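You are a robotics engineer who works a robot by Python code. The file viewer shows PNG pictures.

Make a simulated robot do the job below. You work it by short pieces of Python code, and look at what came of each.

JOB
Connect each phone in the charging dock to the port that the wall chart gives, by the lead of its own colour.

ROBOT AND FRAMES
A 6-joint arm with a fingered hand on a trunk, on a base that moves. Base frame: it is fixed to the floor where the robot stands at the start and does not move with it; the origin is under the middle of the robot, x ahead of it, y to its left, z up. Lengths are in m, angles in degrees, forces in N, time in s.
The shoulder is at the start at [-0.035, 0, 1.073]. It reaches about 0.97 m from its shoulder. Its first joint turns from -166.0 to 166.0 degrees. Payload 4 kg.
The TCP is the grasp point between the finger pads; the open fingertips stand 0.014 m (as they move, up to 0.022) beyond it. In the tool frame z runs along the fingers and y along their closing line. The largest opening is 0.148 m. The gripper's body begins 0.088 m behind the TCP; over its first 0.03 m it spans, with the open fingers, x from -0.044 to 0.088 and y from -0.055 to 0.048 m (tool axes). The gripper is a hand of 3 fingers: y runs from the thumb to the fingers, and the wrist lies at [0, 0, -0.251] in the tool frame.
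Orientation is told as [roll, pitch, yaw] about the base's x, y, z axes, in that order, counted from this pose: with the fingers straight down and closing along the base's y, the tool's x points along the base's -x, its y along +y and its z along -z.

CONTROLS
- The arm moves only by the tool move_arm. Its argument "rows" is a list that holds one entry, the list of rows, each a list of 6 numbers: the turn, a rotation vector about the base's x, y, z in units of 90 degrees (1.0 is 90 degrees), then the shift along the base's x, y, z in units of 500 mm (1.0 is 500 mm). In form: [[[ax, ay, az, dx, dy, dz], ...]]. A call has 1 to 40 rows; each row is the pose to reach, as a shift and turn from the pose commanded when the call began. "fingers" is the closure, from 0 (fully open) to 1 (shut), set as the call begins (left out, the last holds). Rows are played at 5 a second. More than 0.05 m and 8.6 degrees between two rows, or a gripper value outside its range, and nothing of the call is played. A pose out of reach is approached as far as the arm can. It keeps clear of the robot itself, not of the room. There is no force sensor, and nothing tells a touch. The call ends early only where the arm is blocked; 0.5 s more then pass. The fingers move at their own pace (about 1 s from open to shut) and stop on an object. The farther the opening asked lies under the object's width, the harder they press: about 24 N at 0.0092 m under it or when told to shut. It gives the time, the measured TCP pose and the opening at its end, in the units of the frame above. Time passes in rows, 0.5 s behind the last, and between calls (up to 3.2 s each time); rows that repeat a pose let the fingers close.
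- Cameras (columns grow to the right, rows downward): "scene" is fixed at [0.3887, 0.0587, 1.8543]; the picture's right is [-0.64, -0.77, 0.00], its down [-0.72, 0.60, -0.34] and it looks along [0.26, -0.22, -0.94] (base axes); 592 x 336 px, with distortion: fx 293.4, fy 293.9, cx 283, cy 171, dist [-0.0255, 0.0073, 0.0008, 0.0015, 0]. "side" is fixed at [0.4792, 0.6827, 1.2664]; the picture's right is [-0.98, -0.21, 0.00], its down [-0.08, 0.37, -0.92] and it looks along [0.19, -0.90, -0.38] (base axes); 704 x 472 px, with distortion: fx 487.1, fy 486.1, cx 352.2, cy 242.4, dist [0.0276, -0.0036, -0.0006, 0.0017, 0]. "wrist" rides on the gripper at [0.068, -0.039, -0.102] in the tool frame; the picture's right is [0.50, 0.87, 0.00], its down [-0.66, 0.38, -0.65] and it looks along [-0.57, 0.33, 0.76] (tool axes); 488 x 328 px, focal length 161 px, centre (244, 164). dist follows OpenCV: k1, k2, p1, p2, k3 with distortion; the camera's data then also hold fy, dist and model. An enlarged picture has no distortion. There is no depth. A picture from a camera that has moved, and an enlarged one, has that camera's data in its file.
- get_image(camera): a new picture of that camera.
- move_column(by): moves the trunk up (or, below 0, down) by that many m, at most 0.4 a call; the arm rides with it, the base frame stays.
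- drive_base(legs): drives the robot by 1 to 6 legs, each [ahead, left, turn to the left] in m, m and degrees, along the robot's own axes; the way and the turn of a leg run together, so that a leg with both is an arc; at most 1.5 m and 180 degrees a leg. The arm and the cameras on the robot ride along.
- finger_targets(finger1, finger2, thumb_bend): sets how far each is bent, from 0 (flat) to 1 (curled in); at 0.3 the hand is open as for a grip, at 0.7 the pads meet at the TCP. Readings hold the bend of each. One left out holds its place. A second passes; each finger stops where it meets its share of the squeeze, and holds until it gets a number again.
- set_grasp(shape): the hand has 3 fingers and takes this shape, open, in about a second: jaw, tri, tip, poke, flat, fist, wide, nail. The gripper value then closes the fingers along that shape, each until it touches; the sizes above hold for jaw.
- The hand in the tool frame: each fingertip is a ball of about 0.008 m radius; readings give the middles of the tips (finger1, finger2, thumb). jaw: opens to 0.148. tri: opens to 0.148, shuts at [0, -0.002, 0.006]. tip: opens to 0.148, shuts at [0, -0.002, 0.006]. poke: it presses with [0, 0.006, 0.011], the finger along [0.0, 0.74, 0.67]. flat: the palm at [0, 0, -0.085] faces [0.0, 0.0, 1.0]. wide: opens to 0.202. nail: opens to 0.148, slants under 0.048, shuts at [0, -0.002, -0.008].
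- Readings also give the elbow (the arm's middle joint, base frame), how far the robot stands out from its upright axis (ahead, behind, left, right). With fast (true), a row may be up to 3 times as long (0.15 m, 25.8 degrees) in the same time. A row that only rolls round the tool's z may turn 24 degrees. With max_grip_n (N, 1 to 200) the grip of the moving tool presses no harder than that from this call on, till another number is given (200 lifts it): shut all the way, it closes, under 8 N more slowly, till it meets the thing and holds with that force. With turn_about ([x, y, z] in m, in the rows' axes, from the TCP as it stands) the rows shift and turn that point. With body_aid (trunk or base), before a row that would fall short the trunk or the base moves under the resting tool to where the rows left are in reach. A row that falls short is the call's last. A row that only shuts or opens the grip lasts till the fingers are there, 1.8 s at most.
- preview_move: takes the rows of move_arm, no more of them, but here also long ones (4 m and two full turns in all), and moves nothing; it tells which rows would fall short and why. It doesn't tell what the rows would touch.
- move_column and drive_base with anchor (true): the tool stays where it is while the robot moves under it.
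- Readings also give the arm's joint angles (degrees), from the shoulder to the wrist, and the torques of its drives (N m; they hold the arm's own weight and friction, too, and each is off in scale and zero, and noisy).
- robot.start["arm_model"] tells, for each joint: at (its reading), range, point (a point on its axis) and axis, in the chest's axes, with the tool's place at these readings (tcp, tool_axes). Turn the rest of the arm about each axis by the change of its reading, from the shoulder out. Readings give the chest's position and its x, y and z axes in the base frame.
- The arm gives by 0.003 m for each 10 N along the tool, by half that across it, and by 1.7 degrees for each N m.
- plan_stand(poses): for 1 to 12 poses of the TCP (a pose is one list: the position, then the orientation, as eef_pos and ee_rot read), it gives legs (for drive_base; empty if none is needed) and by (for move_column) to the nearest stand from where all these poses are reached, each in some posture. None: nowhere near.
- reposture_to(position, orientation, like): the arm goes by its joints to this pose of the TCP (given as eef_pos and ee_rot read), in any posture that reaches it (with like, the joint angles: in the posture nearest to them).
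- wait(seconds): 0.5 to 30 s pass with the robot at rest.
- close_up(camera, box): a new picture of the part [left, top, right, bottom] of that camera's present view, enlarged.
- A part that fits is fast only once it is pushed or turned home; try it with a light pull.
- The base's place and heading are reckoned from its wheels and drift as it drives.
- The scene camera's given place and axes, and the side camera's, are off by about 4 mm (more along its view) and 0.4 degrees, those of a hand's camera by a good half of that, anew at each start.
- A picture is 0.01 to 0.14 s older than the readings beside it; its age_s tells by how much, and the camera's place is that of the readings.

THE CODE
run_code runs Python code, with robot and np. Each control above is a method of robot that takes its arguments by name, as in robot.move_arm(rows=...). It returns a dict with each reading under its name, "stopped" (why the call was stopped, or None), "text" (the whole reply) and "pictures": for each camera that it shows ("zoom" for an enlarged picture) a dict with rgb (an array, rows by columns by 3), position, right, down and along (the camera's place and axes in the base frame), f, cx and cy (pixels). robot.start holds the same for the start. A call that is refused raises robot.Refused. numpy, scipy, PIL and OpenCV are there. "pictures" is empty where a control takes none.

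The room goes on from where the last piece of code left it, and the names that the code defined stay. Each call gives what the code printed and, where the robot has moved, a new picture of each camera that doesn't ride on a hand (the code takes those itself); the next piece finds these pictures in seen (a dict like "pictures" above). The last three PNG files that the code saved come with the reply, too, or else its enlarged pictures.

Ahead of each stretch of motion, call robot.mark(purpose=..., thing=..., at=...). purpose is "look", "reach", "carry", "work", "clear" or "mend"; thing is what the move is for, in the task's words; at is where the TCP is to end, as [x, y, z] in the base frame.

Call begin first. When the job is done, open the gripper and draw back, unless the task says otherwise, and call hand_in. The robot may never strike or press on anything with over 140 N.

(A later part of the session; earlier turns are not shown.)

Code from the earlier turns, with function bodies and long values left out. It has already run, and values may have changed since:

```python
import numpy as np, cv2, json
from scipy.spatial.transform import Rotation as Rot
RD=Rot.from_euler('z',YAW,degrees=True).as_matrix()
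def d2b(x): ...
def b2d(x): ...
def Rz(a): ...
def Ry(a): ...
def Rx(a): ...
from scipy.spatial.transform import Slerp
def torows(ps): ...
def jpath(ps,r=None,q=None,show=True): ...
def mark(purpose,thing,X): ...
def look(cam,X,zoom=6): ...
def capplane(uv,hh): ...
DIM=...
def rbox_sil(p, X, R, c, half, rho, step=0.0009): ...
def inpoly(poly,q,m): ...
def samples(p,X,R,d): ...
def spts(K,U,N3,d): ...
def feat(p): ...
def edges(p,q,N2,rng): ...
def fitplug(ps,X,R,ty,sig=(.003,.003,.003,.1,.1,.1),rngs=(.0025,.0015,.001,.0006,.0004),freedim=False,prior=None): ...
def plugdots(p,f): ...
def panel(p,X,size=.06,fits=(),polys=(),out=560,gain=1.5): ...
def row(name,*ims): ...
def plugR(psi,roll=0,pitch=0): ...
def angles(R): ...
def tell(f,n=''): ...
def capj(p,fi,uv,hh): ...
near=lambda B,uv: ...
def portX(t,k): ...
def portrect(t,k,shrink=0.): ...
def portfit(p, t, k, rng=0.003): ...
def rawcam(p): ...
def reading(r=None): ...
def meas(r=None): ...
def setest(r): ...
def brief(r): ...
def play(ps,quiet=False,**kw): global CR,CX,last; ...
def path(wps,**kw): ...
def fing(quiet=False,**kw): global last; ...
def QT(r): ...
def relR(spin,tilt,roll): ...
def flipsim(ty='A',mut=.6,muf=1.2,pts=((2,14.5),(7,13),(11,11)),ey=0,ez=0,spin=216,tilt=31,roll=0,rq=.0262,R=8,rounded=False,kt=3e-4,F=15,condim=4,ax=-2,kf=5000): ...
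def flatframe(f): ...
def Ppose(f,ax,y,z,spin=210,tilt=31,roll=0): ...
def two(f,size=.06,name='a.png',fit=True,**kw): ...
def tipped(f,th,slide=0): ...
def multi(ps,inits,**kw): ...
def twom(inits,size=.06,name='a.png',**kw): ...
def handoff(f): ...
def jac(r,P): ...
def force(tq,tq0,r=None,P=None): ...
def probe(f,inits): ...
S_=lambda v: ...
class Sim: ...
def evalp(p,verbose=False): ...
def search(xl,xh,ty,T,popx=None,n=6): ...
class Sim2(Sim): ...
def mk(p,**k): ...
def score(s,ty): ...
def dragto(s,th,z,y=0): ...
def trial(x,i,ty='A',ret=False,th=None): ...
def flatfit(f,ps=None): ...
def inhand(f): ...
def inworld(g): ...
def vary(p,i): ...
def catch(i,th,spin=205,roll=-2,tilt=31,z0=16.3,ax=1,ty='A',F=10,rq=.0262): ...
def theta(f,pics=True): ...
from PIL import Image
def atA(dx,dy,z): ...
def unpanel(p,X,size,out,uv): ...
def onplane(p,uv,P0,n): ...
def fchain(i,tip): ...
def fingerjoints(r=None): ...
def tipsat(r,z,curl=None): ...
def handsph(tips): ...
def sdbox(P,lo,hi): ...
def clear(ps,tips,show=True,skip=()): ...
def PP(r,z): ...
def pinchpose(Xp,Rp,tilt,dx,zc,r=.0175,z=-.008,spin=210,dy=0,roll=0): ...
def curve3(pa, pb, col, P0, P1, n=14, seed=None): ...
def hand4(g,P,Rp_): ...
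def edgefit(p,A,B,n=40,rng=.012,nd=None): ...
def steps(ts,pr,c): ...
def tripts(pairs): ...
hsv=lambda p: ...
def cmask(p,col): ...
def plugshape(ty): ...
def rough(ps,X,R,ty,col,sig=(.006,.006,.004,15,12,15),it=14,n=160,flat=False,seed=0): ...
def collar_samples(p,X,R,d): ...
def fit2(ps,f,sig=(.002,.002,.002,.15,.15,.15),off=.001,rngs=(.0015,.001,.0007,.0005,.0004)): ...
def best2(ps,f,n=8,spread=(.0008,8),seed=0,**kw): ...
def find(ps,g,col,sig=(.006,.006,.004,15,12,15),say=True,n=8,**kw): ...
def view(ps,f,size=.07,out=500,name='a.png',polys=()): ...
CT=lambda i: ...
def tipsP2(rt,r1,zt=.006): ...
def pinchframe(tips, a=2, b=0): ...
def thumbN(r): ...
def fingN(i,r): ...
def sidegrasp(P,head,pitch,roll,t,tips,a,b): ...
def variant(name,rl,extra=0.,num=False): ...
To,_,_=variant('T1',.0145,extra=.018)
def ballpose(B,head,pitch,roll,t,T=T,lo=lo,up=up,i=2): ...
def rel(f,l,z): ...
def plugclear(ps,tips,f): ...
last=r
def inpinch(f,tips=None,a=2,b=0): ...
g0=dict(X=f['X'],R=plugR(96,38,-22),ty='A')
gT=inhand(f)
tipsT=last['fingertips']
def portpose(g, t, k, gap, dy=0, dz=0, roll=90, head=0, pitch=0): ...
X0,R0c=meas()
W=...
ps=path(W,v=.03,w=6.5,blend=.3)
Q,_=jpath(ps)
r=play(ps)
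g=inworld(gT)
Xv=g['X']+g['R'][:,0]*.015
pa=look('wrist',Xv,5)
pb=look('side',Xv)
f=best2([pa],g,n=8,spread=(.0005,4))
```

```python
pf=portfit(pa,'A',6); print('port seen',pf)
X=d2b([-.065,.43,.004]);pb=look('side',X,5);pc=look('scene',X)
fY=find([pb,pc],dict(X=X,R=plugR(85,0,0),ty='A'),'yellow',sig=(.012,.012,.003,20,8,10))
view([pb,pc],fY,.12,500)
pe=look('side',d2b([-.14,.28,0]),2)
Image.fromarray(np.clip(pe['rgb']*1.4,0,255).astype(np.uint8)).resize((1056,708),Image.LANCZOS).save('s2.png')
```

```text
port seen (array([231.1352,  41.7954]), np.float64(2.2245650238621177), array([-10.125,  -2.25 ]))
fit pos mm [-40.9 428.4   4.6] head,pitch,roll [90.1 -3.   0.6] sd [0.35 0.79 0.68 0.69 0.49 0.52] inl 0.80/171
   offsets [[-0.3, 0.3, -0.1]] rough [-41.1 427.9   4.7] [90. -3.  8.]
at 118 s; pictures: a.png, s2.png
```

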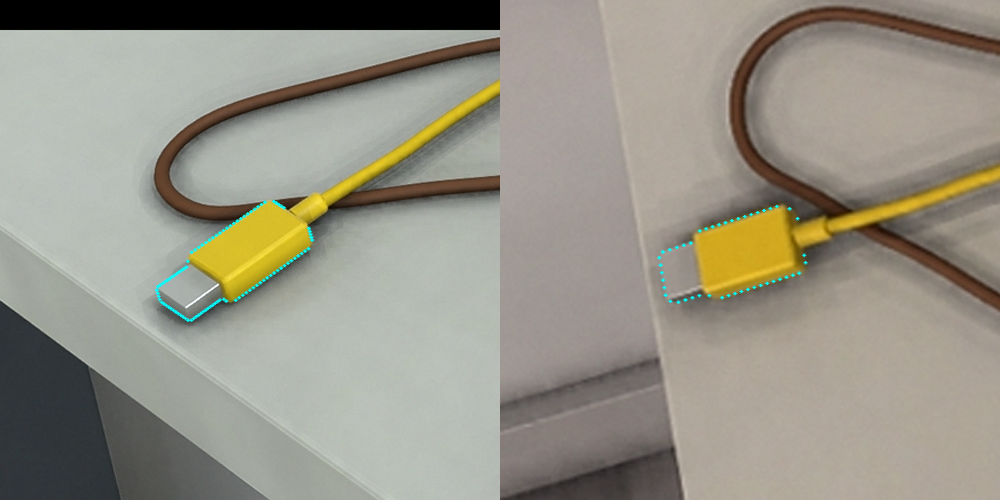

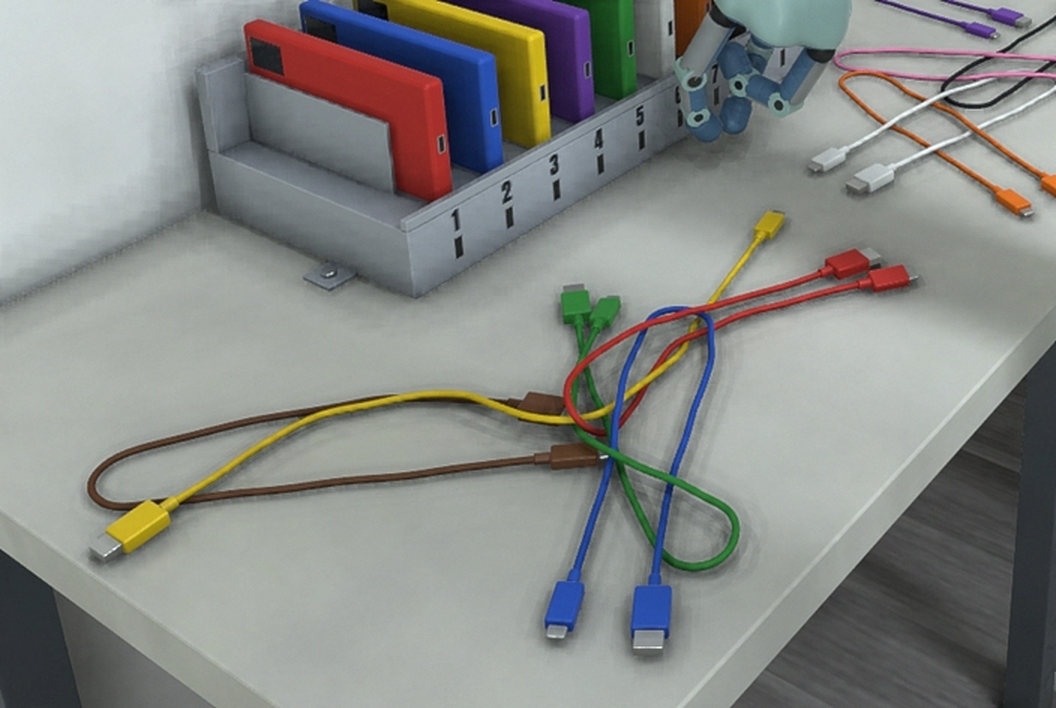

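```python
def setshape(s):
    global last
    r=robot.set_grasp(shape=s);last=r;setest(r);return r
X0,R0c=meas(); Rq=plugR(90,0,0); Xq=fY['X']; TP=27
hov=pinchpose(Xq,Rq,TP,-.002,.018,r=.0225); hi=pinchpose(Xq,Rq,TP,-.01,.05,r=.0225)
m1=(d2b([-.11,.10,.10]),Slerp([0,1],Rot.from_matrix([R0c,hov[1]]))(.3).as_matrix())
ps1=path([(X0+RD@np.array([-.02,.005,.035]),R0c),m1],v=.04,w=7)
ps2=path([(d2b([-.09,.33,.085]),Slerp([0,1],Rot.from_matrix([R0c,hov[1]]))(.85).as_matrix()),hi,hov],v=.035,w=7,start=m1)
clear(ps1,last['fingertips']);clear(ps2[:5],tipsat(.082,.006));clear(ps2,tipsat(.0225,-.008));jpath(ps1+ps2)
mark('mend','yellow lead, large plug',hov[0])
play(ps1,quiet=True); setshape('nail'); r=play(ps2,fingers=0.8); tq0=r['joint torques']
pa=look('wrist',Xq,5);pb=look('side',Xq)
f=find([pa,pb],fY,'yellow',sig=(.002,.002,.002,4,4,4),n=4);view([pa,pb],f,.08,500)
```

```text
table:13.7 nail1@0 | dock:24.1 f3L1@0 | dock:24.6 f3L2@0 | ph6:23.5 cam@0
ph1:20.2 nail1@4
table:12.0 f3L1@17 | table:7.3 nail3@17
n 28 end [ -3.  46.  51.  27.  61. -16.] min|j5| 33.0 maxstep [ 2.  6. 10.  2.  4.  8.] err 0.0
t 125.2  D [-40.9 440.   16. ] read-cmd [ 0.5 -0.4  0.9] [-0.2  0.1  0.2] bend [0.67, 0.68, 0.55] tips [[-18.5, 10.2, -8.4], [0.3, -23.6, -7.9]] 
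  q [-3.2, 46.6, 0.0, 50.2, 26.9, 61.8, -15.8] tq [0.02, -26.41, -0.39, -7.09, 0.5, -0.12, -0.01]
fit pos mm [-41.8 429.9   4.1] head,pitch,roll [89.4 -3.5  0.2] sd [0.15 0.34 0.59 0.62 0.51 0.35] inl 0.71/176
   offsets [[0.2, -1.3, 1.0]] rough [-43.8 429.    7. ] [90. -4.  7.]
at 125 s; pictures: scene, side, a.png
```

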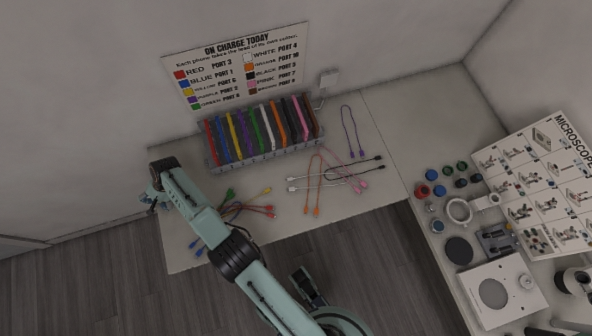

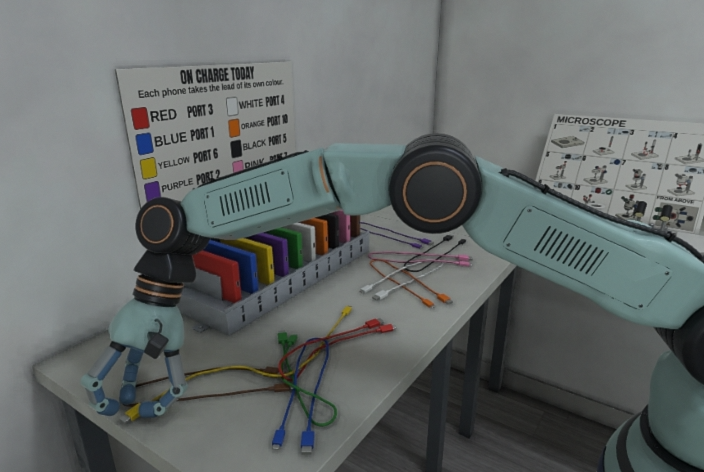

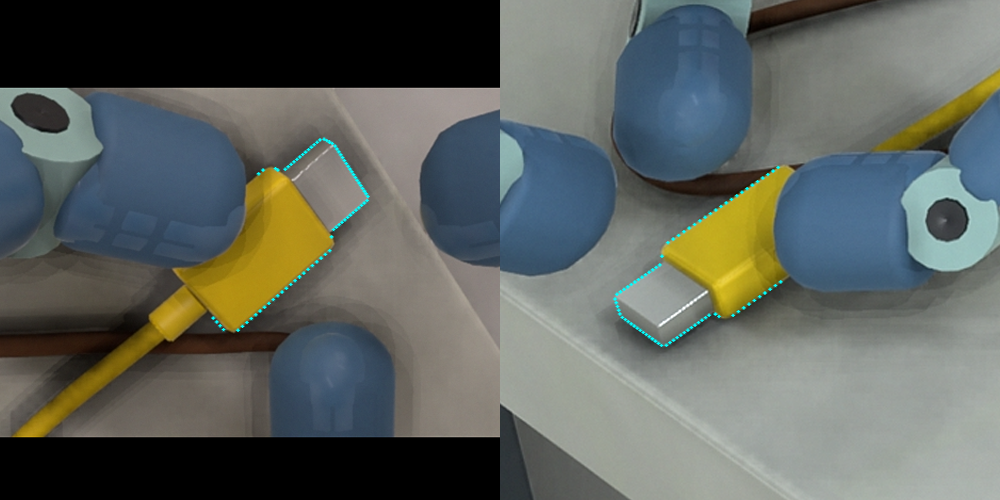

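```python
Xq=f['X'];Rq=plugR(89.5)
p0=pinchpose(Xq,Rq,TP,-.002,.009,r=.0225);p1=pinchpose(Xq,Rq,TP,-.002,.007,r=.0225)
mark('reach','yellow lead, large plug',p1[0])
r=play([pinchpose(Xq,Rq,TP,-.002,.012,r=.0225),p0])
r=play([p1]*4,fingers=0.92,max_grip_n=8);print(r['fingertips'],(force(r['joint torques'],tq0)@RD).round(1))
up_=[(p1[0]+[0,0,dz],p1[1]) for dz in (.005,.012,.018)]
mark('carry','yellow lead, large plug',up_[-1][0]); r=play(up_);print(r['fingertips'])
g=dict(f,X=f['X']+[0,0,.015]);pa=look('wrist',g['X'],5);pb=look('side',g['X'])
f=find([pa,pb],g,'yellow',sig=(.002,.002,.003,5,5,6),n=4);view([pa,pb],f,.08,500);inpinch(f,a=2,b=1);gG=inhand(f)
```

```text
t 125.9  D [-41.7 441.6   7. ] read-cmd [-0.3 -1.2  0.4] [-0.1 -0.   0.2] bend [0.67, 0.68, 0.55] tips [[-18.5, 10.2, -8.4], [0.3, -23.6, -7.9]] 
  q [-3.3, 47.0, 0.0, 50.9, 27.1, 60.5, -15.7] tq [-0.16, -25.49, -0.61, -7.45, 0.39, -0.15, -0.03]
t 127.0  D [-41.7 441.6   5. ] read-cmd [0.7 0.4 0.4] [-0.1 -0.   0.2] bend [0.76, 0.72, 0.59] tips [[-10.6, 10.5, -9.0], [0.7, -16.5, -8.2]] 
  q [-3.4, 47.2, 0.0, 50.9, 27.1, 60.3, -15.8] tq [-0.19, -24.87, -0.44, -7.31, 0.5, -0.09, 0.03]
[[0.0061, 0.0029, -0.0122], [-0.0106, 0.0105, -0.009], [0.0007, -0.0165, -0.0082]] [ 0.1 -0.5  1.1]
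t 128.2  D [-41.7 441.6  23. ] read-cmd [1.5 0.  0.4] [-0.1 -0.   0.2] bend [0.74, 0.71, 0.59] tips [[-12.2, 10.0, -7.5], [-0.3, -16.4, -7.4]] 
  q [-3.4, 46.1, 0.0, 49.9, 26.6, 62.1, -14.7] tq [-0.19, -25.26, -0.77, -7.46, 0.48, -0.02, -0.02]
[[0.0095, 0.0049, -0.0088], [-0.0122, 0.01, -0.0075], [-0.0003, -0.0164, -0.0074]]
fit pos mm [-42.7 432.3  22.8] head,pitch,roll [92.7 -5.3  2.6] sd [0.21 0.52 0.79 1.28 0.75 0.53] inl 0.62/122
   offsets [[0.5, -0.1, 0.7]] rough [-43.  432.2  24.1] [93. -2.  5.]
balls in plug frame [[-1.1, 13.3, 2.3], [-0.4, -15.5, 5.1]] wrist dir [-0.53  0.06  0.84]
at 128 s; pictures: scene, side, a.png
```

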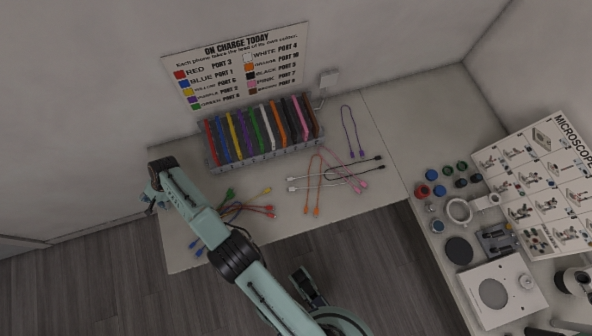

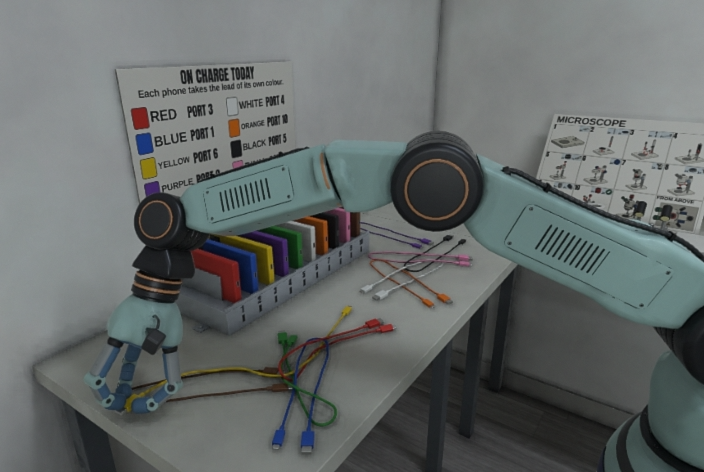

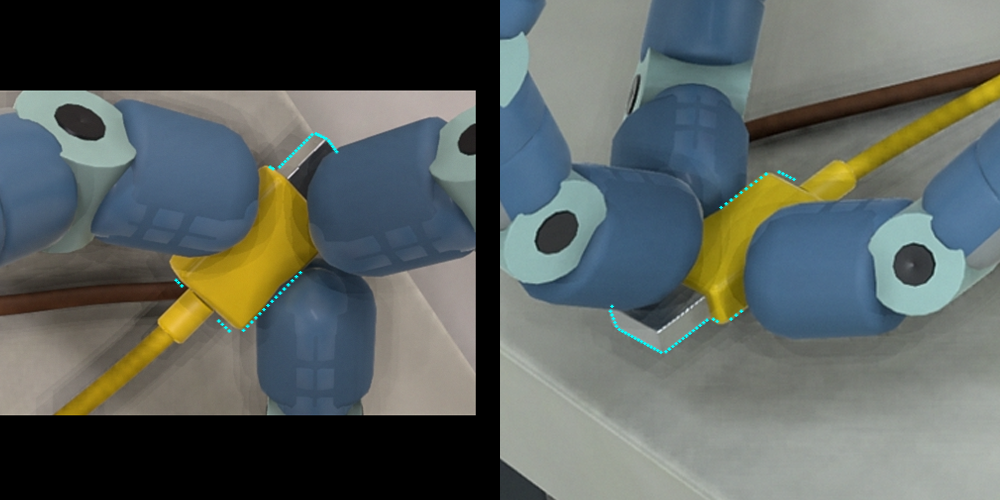

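```python
W=[hand4(gG,[-.02,.462,.018],plugR(70,0,-10)),hand4(gG,[.006,.490,.008],plugR(58,0,-14)),hand4(gG,[-.001,.478,-.001],plugR(58,0,-17))]
ps=path(W,v=0.012,w=5,blend=.15); jpath(ps); clear(ps,last['fingertips']);clear([W[-1]],tipsat(.028,-.008))
print(robot.preview_move(rows=torows(ps))['text'][:300])
```

```text
n 12 end [-12.  66.  12.   1.  73.  37.] min|j5| 55.0 maxstep [ 1.  8. 16.  4.  8.  7.] err 7.1
table:0.2 f2L1@11 | table:-0.5 f2L2@11
table:1.2 f2L1@0 | table:-3.9 f2L2@0
would fall short: row 9, 10, 11, 12 (row 9: the arm is stretched; short by 0.006 m and 2.0 degrees; the last pose is in reach with the trunk moved by 0.2 m; with body_aid the robot looks for a place from which the rows are in reach)
fingertips at the last pose, as now bent (base frame): [[0.944, 0.2
at 128 s; pictures: scene, side
```

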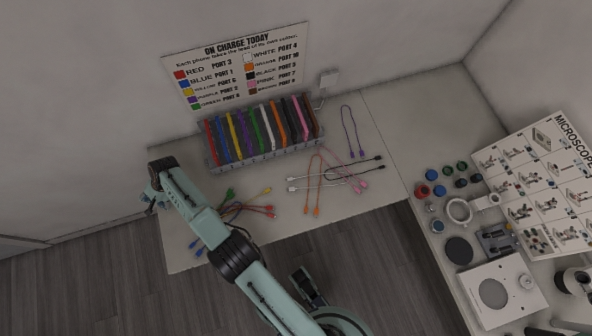

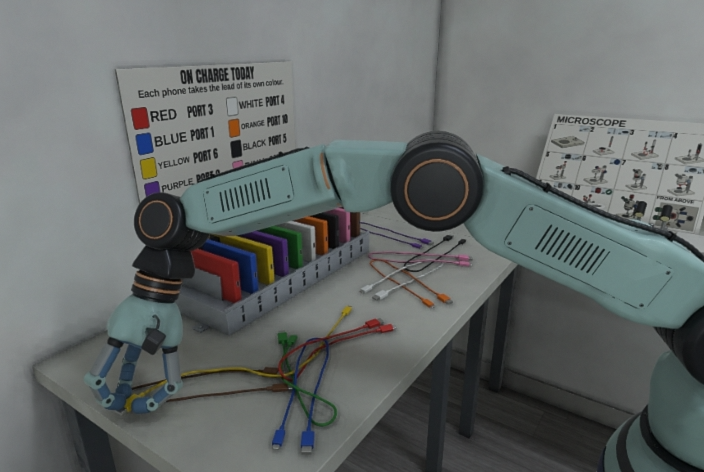

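```python
W=[hand4(gG,[-.024,.462,.018],plugR(72,-10,-4)),hand4(gG,[-.002,.490,.008],plugR(60,-20,-6)),hand4(gG,[-.008,.479,.001],plugR(60,-20,-8))]
ps=path(W,v=0.012,w=5,blend=.15); Q,E=jpath(ps); clear(ps,last['fingertips']);clear([W[-1]],tipsat(.028,-.008)); print(Q[:,2].min())
if max(E)<.5 and Q[:,2].min()>25:
    mark('carry','yellow lead, large plug',W[-1][0]); r=play(ps)
    g=inworld(gG);pa=look('wrist',g['X'],5);pb=look('side',g['X'])
    f=find([pa,pb],g,'yellow',sig=(.002,.002,.002,5,5,6),n=4);view([pa,pb],f,.08,500)
```

```text
n 11 end [-16.  45.  60. -23.  33.  48.] min|j5| 31.0 maxstep [ 2.  2.  4. 12.  6. 13.] err 0.0
table:7.7 f3L1@5 | table:8.2 f3L2@5
table:10.7 f3L0@0 | table:5.3 f2L2@0
52.22168998402541
t 130.9  D [ -2.5 486.6   1.3] read-cmd [ 0.1 -0.5 -0.7] [ 0.1  0.  -0. ] bend [0.73, 0.71, 0.6] tips [[-12.2, 10.0, -7.5], [-0.3, -16.4, -7.4]] 
  q [-15.9, 44.8, 0.0, 59.9, -22.5, 33.3, 47.5] tq [-1.17, -24.92, -0.54, -8.03, -0.06, -0.39, -0.01]
fit pos mm [ -5.  477.7  -1.3] head,pitch,roll [ 61.   -8.1 -18.7] sd [0.07 0.25 0.35 3.64 1.08 0.65] inl 0.48/77
   offsets [[0.1, 0.1, 0.1]] rough [ -6.2 478.   -0.6] [ 61.  -9. -15.]
at 131 s; pictures: scene, side, a.png
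```

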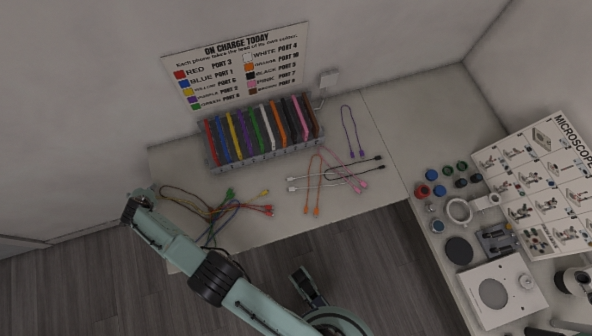

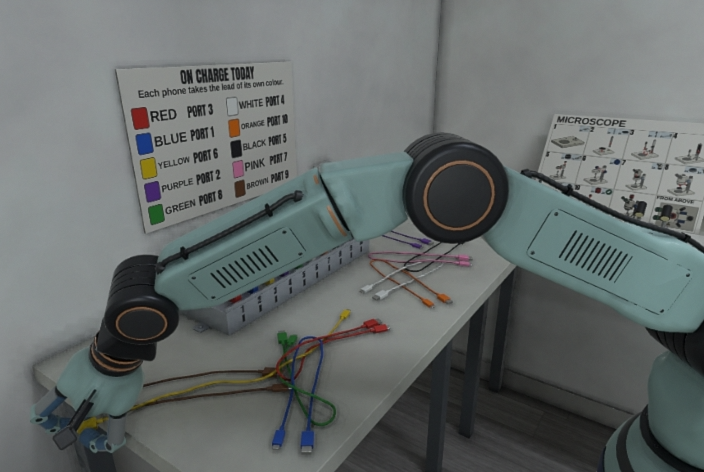

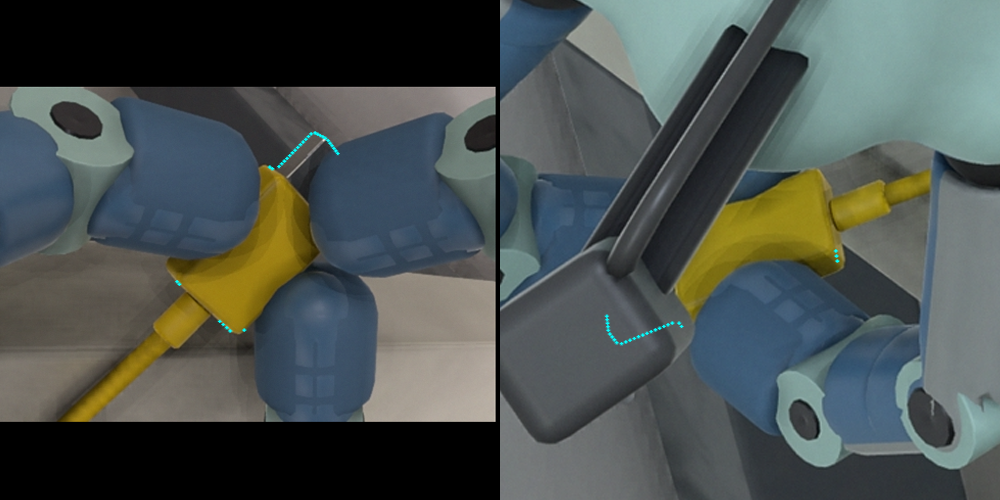

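```python
r=play([meas()]*3,fingers=0.68)
X=d2b([-.008,.476,-.006]);pa=look('wrist',X,4);pb=look('side',X);pc=look('scene',X)
fE=find([pa,pb,pc],dict(X=X,R=plugR(72,0,-25),ty='A'),'yellow',sig=(.006,.006,.005,15,12,20));view([pa,pb,pc],fE,.08,500)
```

```text
t 132.4  D [ -2.5 486.6   1.3] read-cmd [ 0.1 -0.5 -0.8] [ 0.1  0.  -0. ] bend [0.61, 0.61, 0.49] tips [[-28.3, 16.3, -8.1], [-0.1, -31.8, -8.3]] 
  q [-15.9, 44.8, 0.0, 59.8, -22.4, 33.3, 47.4] tq [-1.13, -25.21, 0.06, -7.85, -0.13, -0.42, 0.03]
fit pos mm [ -4.1 474.8  -5.6] head,pitch,roll [ 57.2 -17.4  25.4] sd [0.16 0.52 0.1  0.28 0.19 0.98] inl 0.69/178
   offsets [[-0.2, -1.0, 0.1], [0.0, 0.0, 0.0]] rough [ -4.9 474.6  -5.9] [ 59. -19.  34.]
at 132 s; pictures: scene, side, a.png
```

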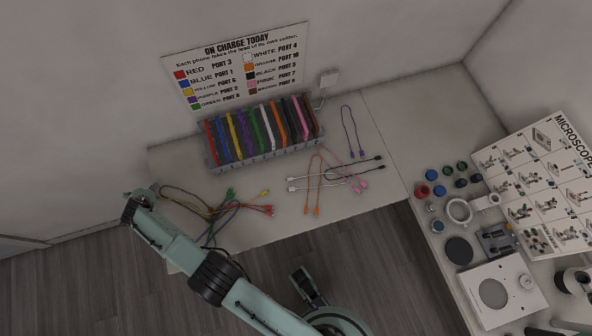

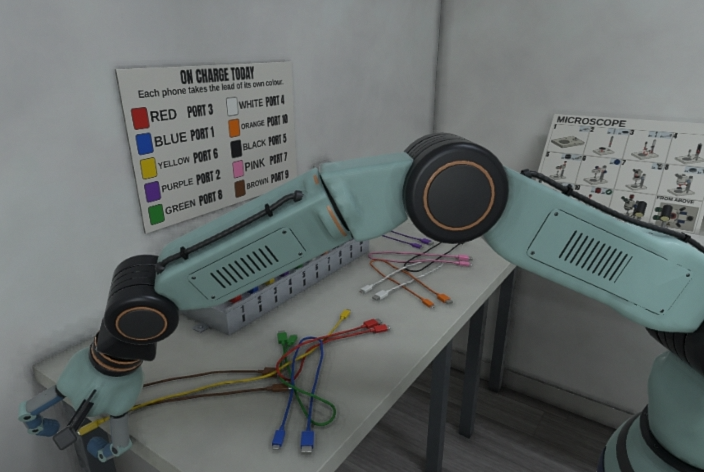

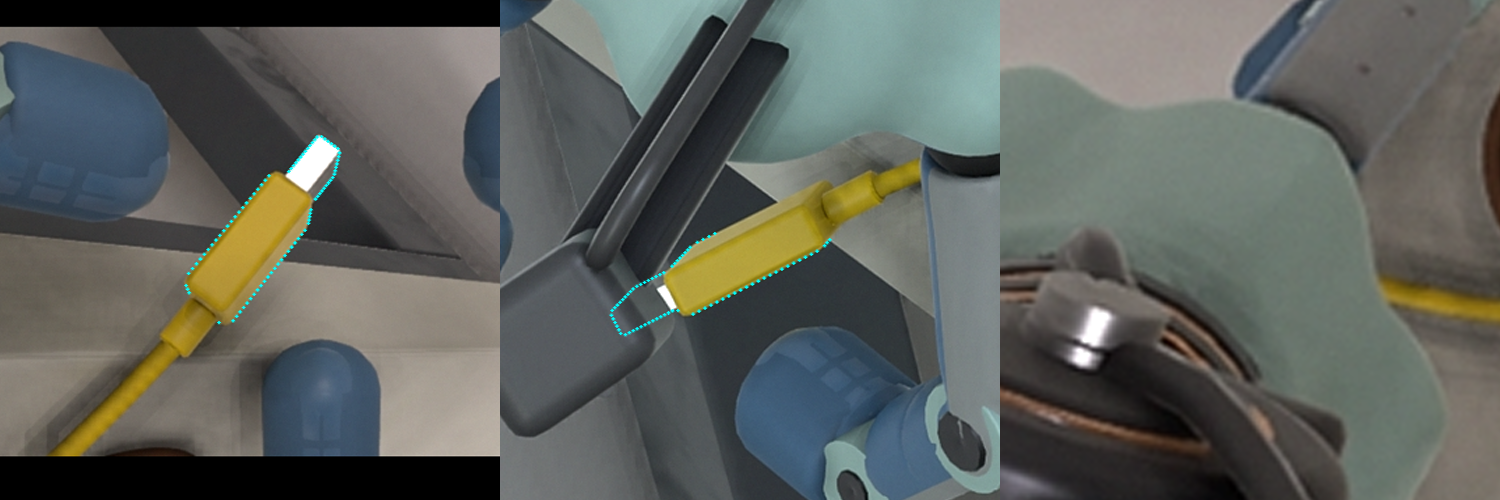

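```python
def regrasp_pose(f,rollrel,t,dx=-.003,dy=0.,dn=0.,side=1,T=T,lo=2,up=0):
    # side=+1: hand on the plug's left (thumb under); dn: shift along the pinch line towards the thumb
    o,Fp=pinchframe(T,lo,up);R=f['R']@Rx(-side*rollrel)@Ry(-t)@Fp.T
    return f['X']+f['R']@np.array([dx,dy,0])+R@Fp[:,1]*dn-R@o,R
for t in (28,33,38):
    s=''
    for rr in (70,80,90):
        p=regrasp_pose(fE,rr,t);b=clear([p,regrasp_pose(fE,rr,t,dn=.003)],To,show=False);Q,E=jpath([p],show=False);s+=f" | {rr}: {b['table'][0]*1e3:.1f} {b['table'][1]}/{b['tabletip'][0]*1e3:.1f} q{Q[0].round(0)[3:]}"
    print(t,s)
```

```text
28  | 70: 14.8 f2L1/11.3 q[-55.  48. 118.] | 80: 11.4 f2L1/10.0 q[-71.  48. 129.] | 90: 7.5 f2L1/8.7 q[-87.  51. 139.]
33  | 70: 13.1 f2L1/11.3 q[-58.  40. 122.] | 80: 10.0 f2L1/10.2 q[-76.  41. 134.] | 90: 6.5 f2L1/9.0 q[-93.  45. 145.]
38  | 70: 10.3 f2L0/11.3 q[-63.  32. 126.] | 80: 8.3 f2L1/10.2 q[-83.  34. 141.] | 90: 4.9 f2L1/7.9 q[-100.   40.  151.]
at 132 s; pictures: none, as the robot has not moved
```

```python
def slerp(Ra,Rb,s): return Slerp([0,1],Rot.from_matrix([Ra,Rb]))(s).as_matrix()
X0,R0c=meas(); RRel,TT=88,36
pF=regrasp_pose(fE,RRel,TT); pU=regrasp_pose(fE,RRel,TT,dn=.004)
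pP=(pU[0]-pU[1][:,2]*.04+fE['R'][:,0]*.018,pU[1])
mid=(X0-R0c[:,2]*.03+RD@np.array([0,.012,.008]),slerp(R0c,pU[1],.3))
ps1=path([(X0-R0c[:,2]*.015,R0c),mid],v=.02,w=6); ps2=path([pP],v=.02,w=5,start=mid)
clear(ps1,last['fingertips']);clear([mid],tipsat(.082,.006));clear(ps2[:6],tipsat(.07,.006));clear(ps2,tipsat(.0145,.006));Q,_=jpath(ps1+ps2)
cl=[plugclear(ps1,last['fingertips'],fE),plugclear([mid]+ps2,tipsat(.06,.006),fE),plugclear(ps2,tipsat(.035,.006),fE),plugclear(ps2,tipsat(.0145,.006),fE)];print(cl)
if min(c[0] for c in cl)>.002:
    mark('reach','yellow lead, large plug',pF[0])
    play(ps1,quiet=True);setshape('jaw');play(ps2,fingers=0.912,max_grip_n=200);r=fing(finger1=0.56,finger2=1.0)
    X=fE['X'];pa=look('wrist',X,5);pb=look('side',X);pc=look('scene',X)
    row('a.png',*[panel(p,X,.08,[fE],out=500) for p in (pa,pb,pc)])
```

```text
table:11.5 f3L0@0 | table:5.3 nail2@0

table:18.5 f2L1@5 | table:6.3 nail2@5
table:7.3 f2L1@7 | table:5.0 f2L2@7
n 13 end [-26.  42.  79. -93.  43. 147.] min|j5| 29.0 maxstep [ 1.  2.  3. 11.  4. 14.] err 0.0
[(np.float64(0.0116), 'nail2', 0), (np.float64(0.0106), 'f2L2', 6), (np.float64(-0.0028), 'f2L2', 6), (np.float64(0.0052), 'nail2', 5)]
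at 132 s; pictures: none, as the robot has not moved
```

```python
pP=(pU[0]-pU[1][:,2]*.05+fE['R'][:,0]*.018,pU[1]); ps2=path([pP],v=.02,w=5,start=mid)
clear(ps2[:6],tipsat(.07,.006));clear(ps2,tipsat(.0145,.006));clear(ps2,tipsat(.04,.006))
cl=[plugclear([mid]+ps2,tipsat(r_,.006),fE) for r_ in (.07,.05,.035,.025,.0145)];print(cl)
if min(c[0] for c in cl)>.002:
    mark('reach','yellow lead, large plug',pF[0])
    play(ps1,quiet=True);setshape('jaw');play(ps2,fingers=0.912,max_grip_n=200);r=fing(finger1=0.56,finger2=1.0)
    X=fE['X'];pa=look('wrist',X,5);pb=look('side',X);pc=look('scene',X)
    row('a.png',*[panel(p,X,.08,[fE],out=500) for p in (pa,pb,pc)])
```

```text
table:23.0 f2L1@5 | table:10.7 nail2@5
table:12.6 f2L1@7 | table:9.8 f2L2@7
table:15.8 f2L1@7 | table:4.3 nail2@7
[(np.float64(0.0212), 'f2L2', 5), (np.float64(0.007), 'f2L2', 5), (np.float64(0.0018), 'nail2', 6), (np.float64(0.0085), 'nail2', 5), (np.float64(0.0106), 'nail2', 4)]
at 132 s; pictures: none, as the robot has not moved
```

```python
mark('reach','yellow lead, large plug',pF[0])
play(ps1,quiet=True);setshape('jaw');play(ps2,fingers=0.912,max_grip_n=200);r=fing(finger1=0.56,finger2=1.0)
X=fE['X'];pa=look('wrist',X,5);pb=look('side',X);pc=look('scene',X)
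row('a.png',*[panel(p,X,.08,[fE],out=500) for p in (pa,pb,pc)])
```

```text
t 136.7  D [-45.2 481.1  17.6] read-cmd [ 0.5  0.2 -1. ] [ 0.1 -0.   0.1] bend [0.64, 0.65, 0.61] tips [[-15.5, 9.4, 6.7], [-0.7, -24.4, 6.9]] 
  q [-26.6, 41.0, 0.0, 80.5, -92.4, 43.4, 147.2] tq [-2.08, -23.37, -0.69, -7.09, -0.45, 0.42, 0.0]
t 138.1  D [-45.2 481.1  17.6] read-cmd [ 0.5  0.3 -0.9] [ 0.1 -0.   0.1] bend [0.56, 0.9, 0.66] tips [[17.2, -9.7, -24.7], [0.0, -10.7, 1.5]] 
  q [-26.6, 41.0, 0.0, 80.5, -92.3, 43.4, 147.1] tq [-1.97, -23.62, -0.13, -6.85, -0.55, 0.47, 0.01]
at 138 s; pictures: scene, side, a.png
```

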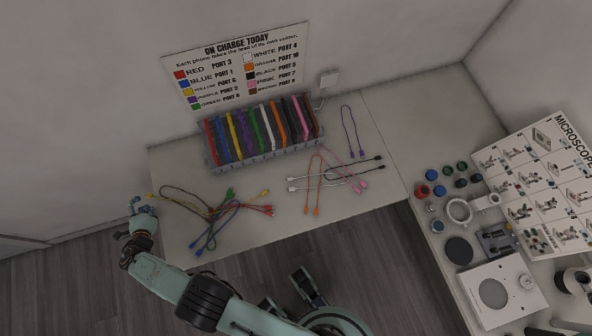

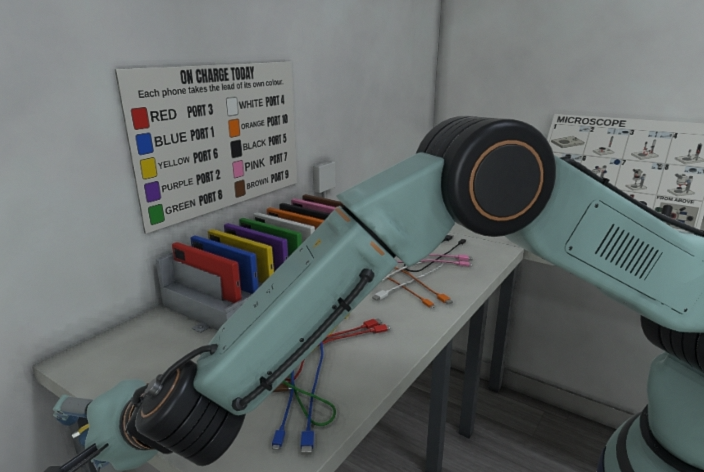

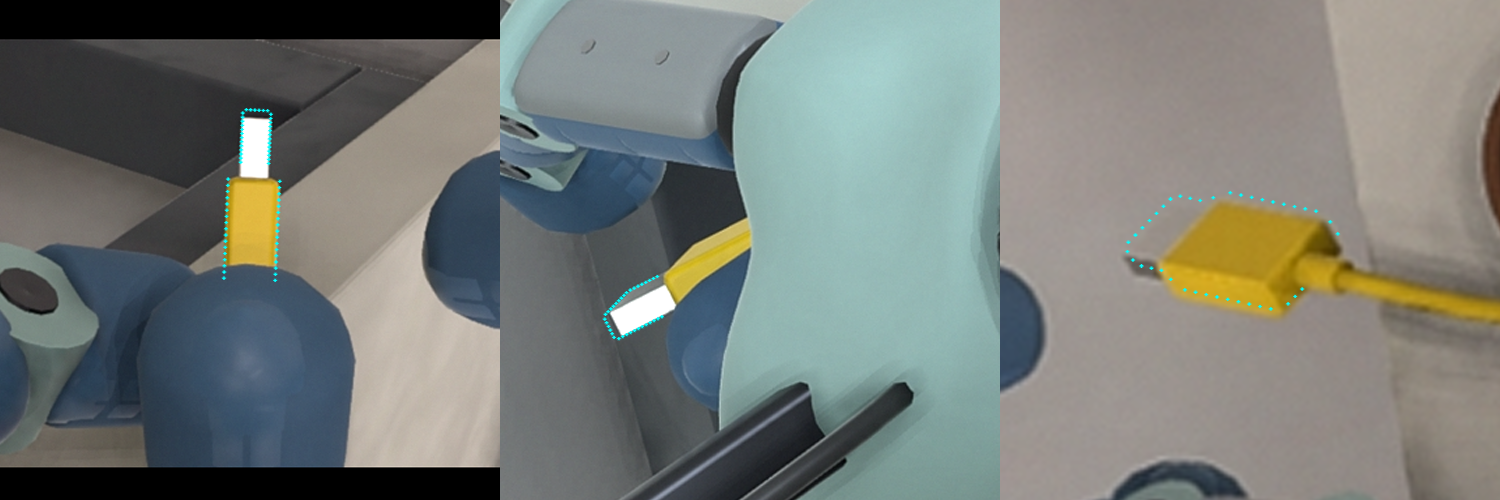

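```python
fE2=best2([pa,pb,pc],dict(fE,X=fE['X']+fE['R'][:,1]*.0017),n=8,spread=(.0005,3),off=.0005);tell(fE2);print((fE2['O']@RD*1e3).round(1),(fE['R'].T@(fE2['X']-fE['X'])*1e3).round(1))
view([pa,pb,pc],fE2,.06,450)
```

```text
pos mm [ -5.9 474.4  -4.6] head,pitch,roll [ 57.8 -17.   25.9] sd [0.15 0.54 0.09 0.54 0.26 0.76] inl 0.79/142
[[ 0.   0.   0. ]
 [ 0.3 -0.1  0.3]
 [ 0.   0.2  0.1]] [-1.6  1.4 -0.1]
at 138 s; pictures: a.png
```

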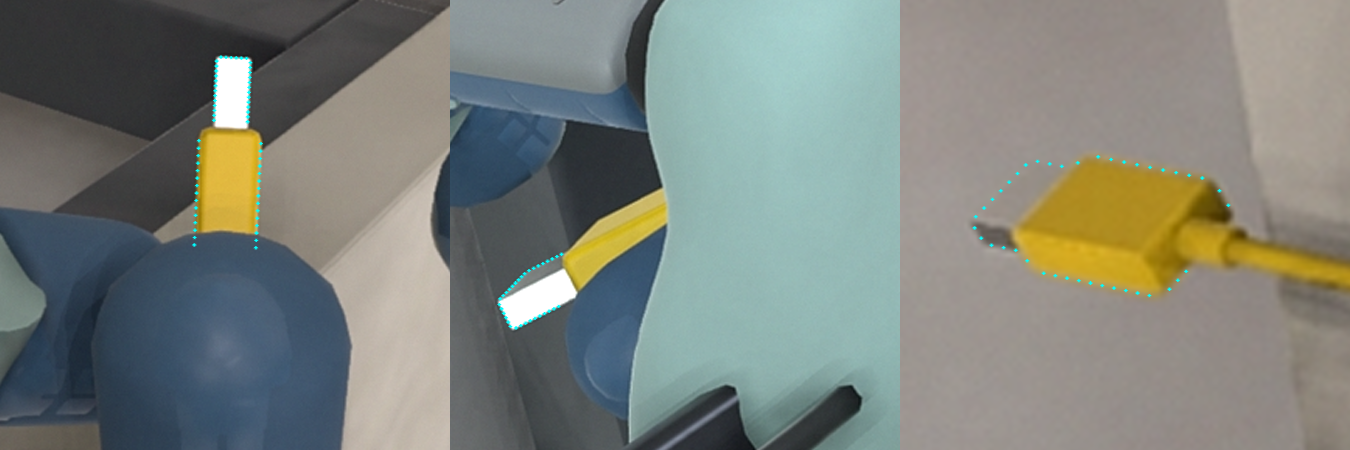

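```python
def tipsfor(thumb,dist=.0228,cu=None):
    th=np.array(thumb);rs=np.arange(0,.04,.0002);ru=rs[np.argmin([abs(np.linalg.norm(fingN(0,r)-th)-dist) for r in rs])]
    return [fingN(0,ru),CT(1) if cu is None else np.array(cu),th]
Tn=tipsfor(last['fingertips'][2]);print(np.round(Tn,4))
pU=regrasp_pose(fE2,RRel,TT,dn=.004,dy=-.0005)
ps=path([(pU[0]-pU[1][:,2]*.015,pU[1]),pU],v=.012,blend=.2)
Tno=[fingN(0,.034),CT(1),Tn[2]];print(plugclear(ps,Tno,fE2),plugclear(ps,To,fE2));clear(ps,Tno)
pU=regrasp_pose(fE2,RRel,TT,dn=.0065,dy=-.0005);ps=path([(pU[0]-pU[1][:,2]*.015,pU[1]),pU],v=.012,blend=.2);print(plugclear(ps,Tno,fE2),plugclear(ps,To,fE2));clear(ps,Tno)
r=play(ps);print(r['fingertips'])
pa=look('wrist',X,5);f=best2([pa],fE2,n=4,spread=(.0005,3),sig=(.002,.0007,.002,.1,.1,.1));tell(f);inpinch(f);view([pa],f,.06,500)
```

```text
[[ 0.013   0.0075  0.006 ]
 [ 0.013  -0.0075 -0.045 ]
 [ 0.     -0.0107  0.0015]]
(np.float64(-0.0001), 'f3L2', 4) (np.float64(0.0032), 'f3L2', 3)
table:5.7 f2L1@5 | table:6.9 f3L2@4
(np.float64(0.0024), 'f3L2', 4) (np.float64(0.0056), 'f3L2', 3)
table:3.7 f2L1@5 | table:6.9 f3L2@4
t 139.6  D [-14.9 465.4  -5.1] read-cmd [ 0.3  0.3 -0.9] [-0.   0.1 -0.1] bend [0.56, 1.0, 0.67] tips [[17.3, -9.9, -46.1], [0.0, -10.7, 1.5]] 
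  q [-23.1, 43.9, 0.0, 78.0, -94.8, 39.9, 148.1] tq [-1.46, -24.57, -0.58, -6.92, -0.57, 0.31, 0.05]
[[0.0293, 0.0165, 0.0056], [0.0173, -0.0099, -0.0461], [0.0, -0.0107, 0.0015]]
 pos mm [ -5.3 474.4  -5.1] head,pitch,roll [ 55.6 -18.   22.7] sd [0.15 0.49 0.18 1.57 0.13 3.87] inl 0.79/85
balls in plug frame [[-7.6, 3.6, -14.1], [6.1, 6.2, 23.6]] wrist dir [-0.62  0.78  0.06]
at 140 s; pictures: scene, side, a.png
```

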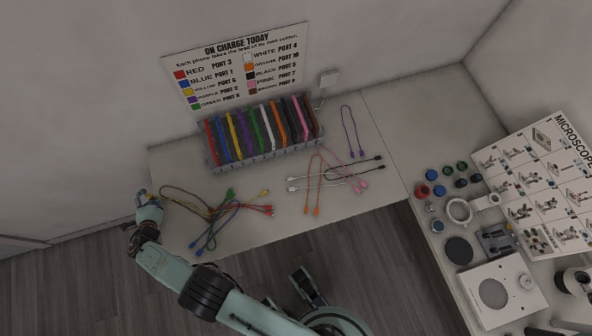

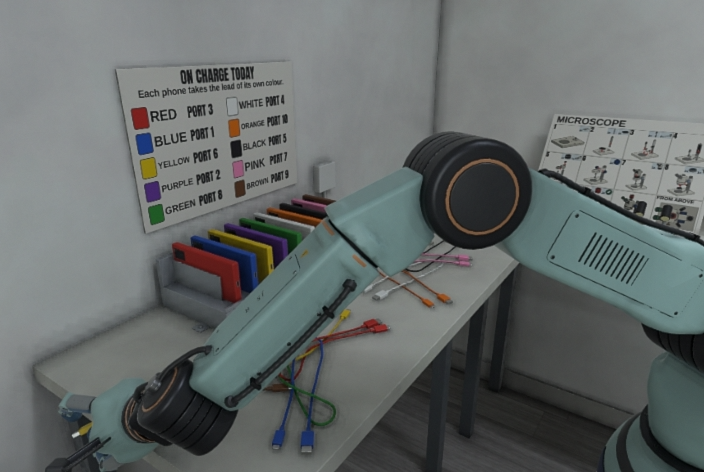

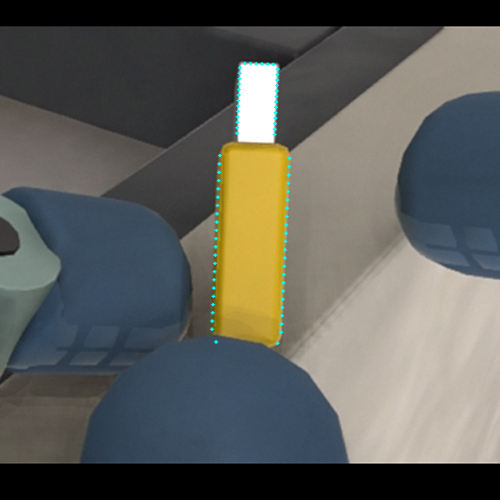

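```python
Tn=tipsfor([0,-.0112,.0015],dist=.0215);print(np.round(Tn,4))
pF=regrasp_pose(f,85,36,dx=-.003,dy=-.0008,dn=.0012,T=Tn); ps=path([pF],v=.005,w=4);clear(ps,Tno);print(plugclear(ps,Tno,f))
r=play(ps)
pa=look('wrist',X,5);f=best2([pa],f,n=4,spread=(.0005,3),sig=(.002,.0007,.002,.1,.1,.1));tell(f);inpinch(f)
r=fing(finger1=0.70);print(r['fingertips'])
pa2=look('wrist',X,5);f2_=find([pa2],f,'yellow',sig=(.0015,.0015,.0015,5,5,8),n=8);inpinch(f2_)
row('a.png',panel(pa,X,.06,[f],out=550),panel(pa2,X,.06,[f2_],out=550))
```

```text
[[ 0.0113  0.0065  0.006 ]
 [ 0.013  -0.0075 -0.045 ]
 [ 0.     -0.0112  0.0015]]
table:-4.1 f2L0@5 | table:5.2 f2L2@5
(np.float64(-0.0005), 'f3L2', 5)
t 141.1  D [-11.2 465.8  -5.2] read-cmd [-0.4 -0.1  5.5] [-0.1  2.2  1. ] bend [0.56, 1.0, 0.67] tips [[17.3, -9.9, -46.1], [0.0, -10.7, 1.5]] 
  q [-24.4, 46.8, 0.0, 79.1, -107.6, 48.9, 166.0] tq [-3.91, -15.5, -0.52, -3.13, 0.3, -1.31, 0.46]
 pos mm [ -7.  473.6  -6.8] head,pitch,roll [ 52.8 -11.9  19.4] sd [0.43 0.69 0.18 0.88 0.61 5.57] inl 0.21/72
balls in plug frame [[-3.4, 0.4, -8.9], [6.9, 4.6, 29.8]] wrist dir [-0.59  0.81 -0.04]
t 142.6  D [-11.2 465.8  -5.2] read-cmd [-0.4 -0.   5.5] [-0.1  2.2  1. ] bend [0.67, 1.0, 0.67] tips [[17.3, -9.9, -46.1], [-0.3, -12.0, 1.3]] 
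  q [-24.3, 46.7, 0.0, 79.1, -107.7, 48.8, 165.9] tq [-4.35, -15.25, -0.6, -2.95, 0.21, -1.09, 0.51]
[[0.0096, 0.0056, 0.0073], [0.0173, -0.0099, -0.0461], [-0.0003, -0.012, 0.0013]]
fit pos mm [ -6.3 472.4  -6.9] head,pitch,roll [ 50.7 -16.1  32.5] sd [0.36 1.26 0.36 0.54 0.32 0.91] inl 0.75/73
   offsets [] rough [ -6.4 472.8  -5.8] [ 54. -15.  21.]
balls in plug frame [[-2.1, -0.5, -10.6], [-0.5, -0.2, 10.4]] wrist dir [-0.63  0.73 -0.25]
at 143 s; pictures: scene, side, a.png
```

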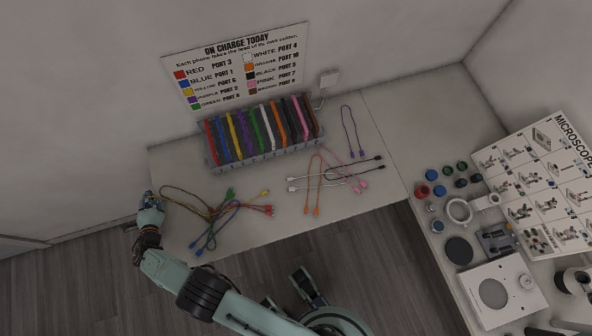

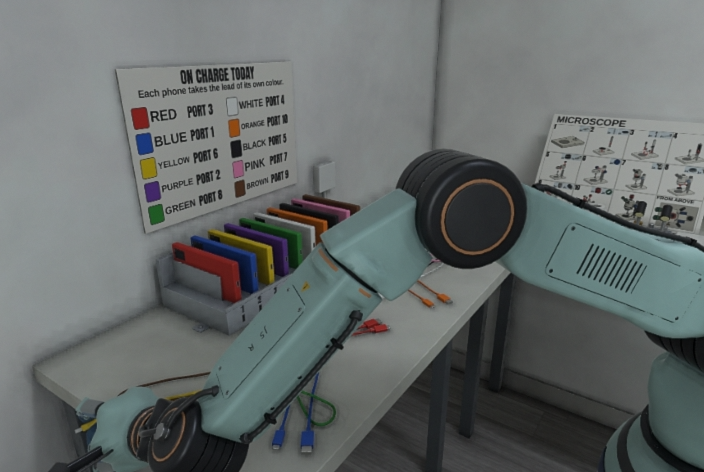

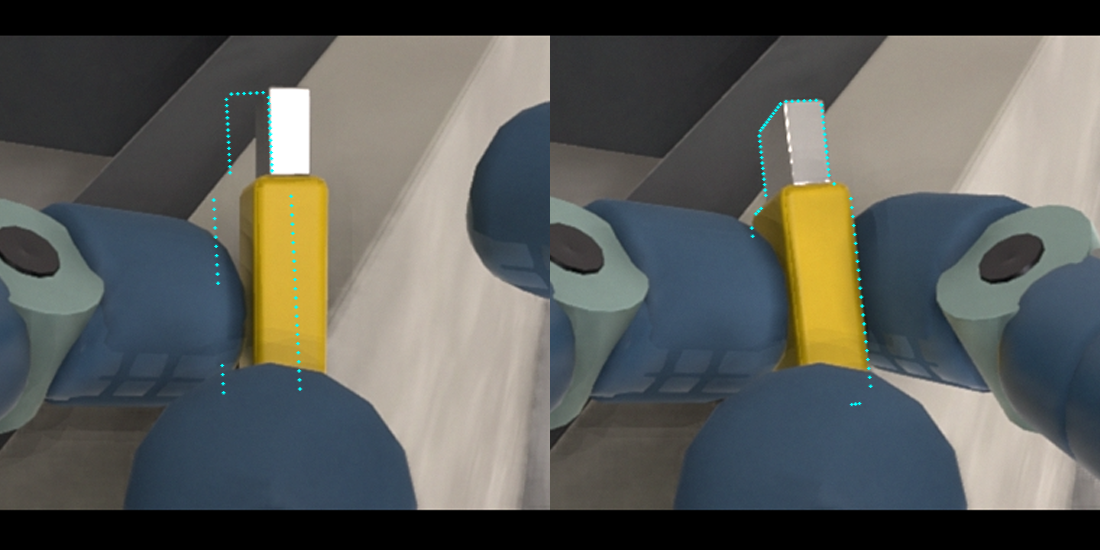

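```python
def go(ps,tips=None,lim=.0005,skipfirst=0,tiplim=-.0005,**kw):
    b=clear(ps[skipfirst:],tips or last['fingertips']);Q,E=jpath(ps)
    bad=[(k,v) for k,v in b.items() if v[0]<(tiplim if k.endswith('tip') else lim)]
    lo_=np.array([-164,-84,5,-162,-113,-170]);hi_=np.array([164,118,146,162,113,170])
    if bad or max(E)>.5 or (Q<lo_).any() or (Q>hi_).any() or (len(Q)>1 and np.abs(np.diff(Q,axis=0)).max()>26): raise RuntimeError(f'not played {bad} {Q.min(0).round()} {Q.max(0).round()}')
    return play(ps,**kw)
gT=inhand(f2_); tipsT=last['fingertips']
a=angles(f2_['R']);P=b2d(f2_['X'])
W=[hand4(gT,P+[0,.003,.012],plugR(a[0],a[2]+6,a[1])),hand4(gT,P+[0,.002,.03],plugR(a[0]-3,a[2]+20,a[1]+3))]
mark('carry','yellow lead, large plug',W[-1][0])
r=go(path(W,v=.012,w=5),skipfirst=1);print(r['fingertips'])
g=inworld(gT);pa=look('wrist',g['X'],5);f=best2([pa],g,n=6,spread=(.0005,4));tell(g,'expected');tell(f);inpinch(f);view([pa],f,.06,550)
```

```text
table:4.3 f2L0@0 | table:9.4 nail1@0
n 7 end [-24.  43.  74. -84.  42. 159.] min|j5| 42.0 maxstep [0. 1. 1. 5. 2. 2.] err 0.0
t 144.6  D [-11.8 468.1  24.3] read-cmd [ 0.4  0.4 -0.8] [ 0.1  0.1 -0.2] bend [0.71, 1.0, 0.66] tips [[17.3, -9.9, -46.1], [-0.8, -13.8, 1.8]] 
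  q [-24.0, 43.0, 0.0, 73.0, -83.3, 42.7, 158.8] tq [-1.68, -24.51, -0.4, -7.48, -0.51, 0.31, 0.05]
[[0.0053, 0.005, 0.0049], [0.0173, -0.0099, -0.0461], [-0.0008, -0.0138, 0.0018]]
expected pos mm [ -6.3 474.4  23.1] head,pitch,roll [ 47.7 -13.1  52.5] sd [0.36 1.26 0.36 0.54 0.32 0.91] inl 0.75/73
 pos mm [ -6.1 474.2  23.1] head,pitch,roll [ 51.  -13.5  53.9] sd [0.32 1.29 0.42 0.93 0.92 1.4 ] inl 0.23/60
balls in plug frame [[-0.6, -1.0, -12.6], [-4.8, -0.9, 7.0]] wrist dir [-0.6   0.75 -0.29]
at 145 s; pictures: scene, side, a.png
```

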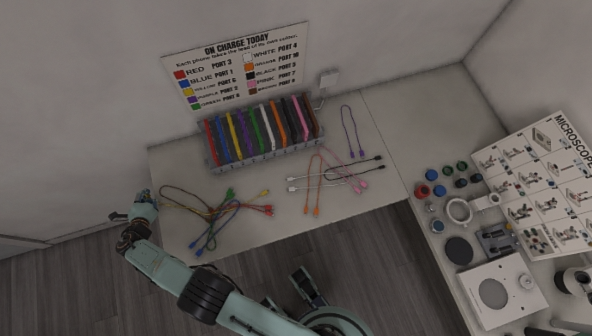

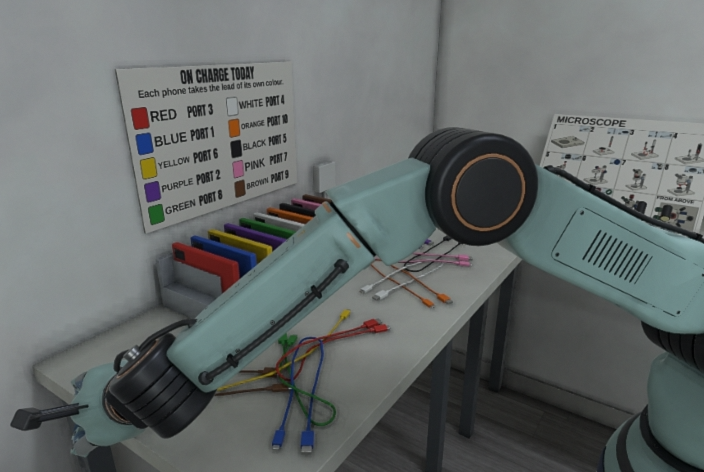

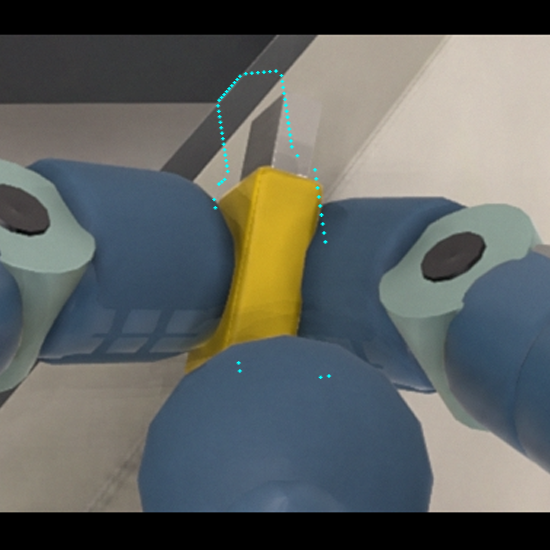

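```python
pa=look('wrist',g['X'],5);pc=look('scene',g['X']);pb=look('side',g['X'])
Xm,Rm=meas()
g1=dict(g,R=Rm@Rz(-15)@Rm.T@g['R']); g2=dict(g,R=Rm@Rz(15)@Rm.T@g['R'])
fs=[find([pa],gg,'yellow',sig=(.002,.002,.002,6,8,8),n=8) for gg in (g1,g2)];f=max(fs,key=lambda h:h['inl']);inpinch(f)
row('a.png',panel(pa,g['X'],.05,[f],out=600),panel(pc,g['X'],.08,[f],out=600))
```

```text
fit pos mm [ -7.4 474.4  23.3] head,pitch,roll [36.6 -8.1 52.7] sd [0.66 1.58 0.58 0.89 0.72 1.71] inl 0.37/68
   offsets [] rough [ -6.5 472.6  23.7] [ 53. -16.  46.]
fit pos mm [ -8.2 473.6  20.7] head,pitch,roll [40.1  3.  54.2] sd [0.47 1.86 0.53 1.05 2.28 7.57] inl 0.50/58
   offsets [] rough [ -7.6 473.5  21.1] [40.  1. 46.]
balls in plug frame [[-2.6, 0.4, -9.7], [-0.2, 1.1, 10.2]] wrist dir [-0.57  0.81 -0.12]
at 145 s; pictures: a.png
```

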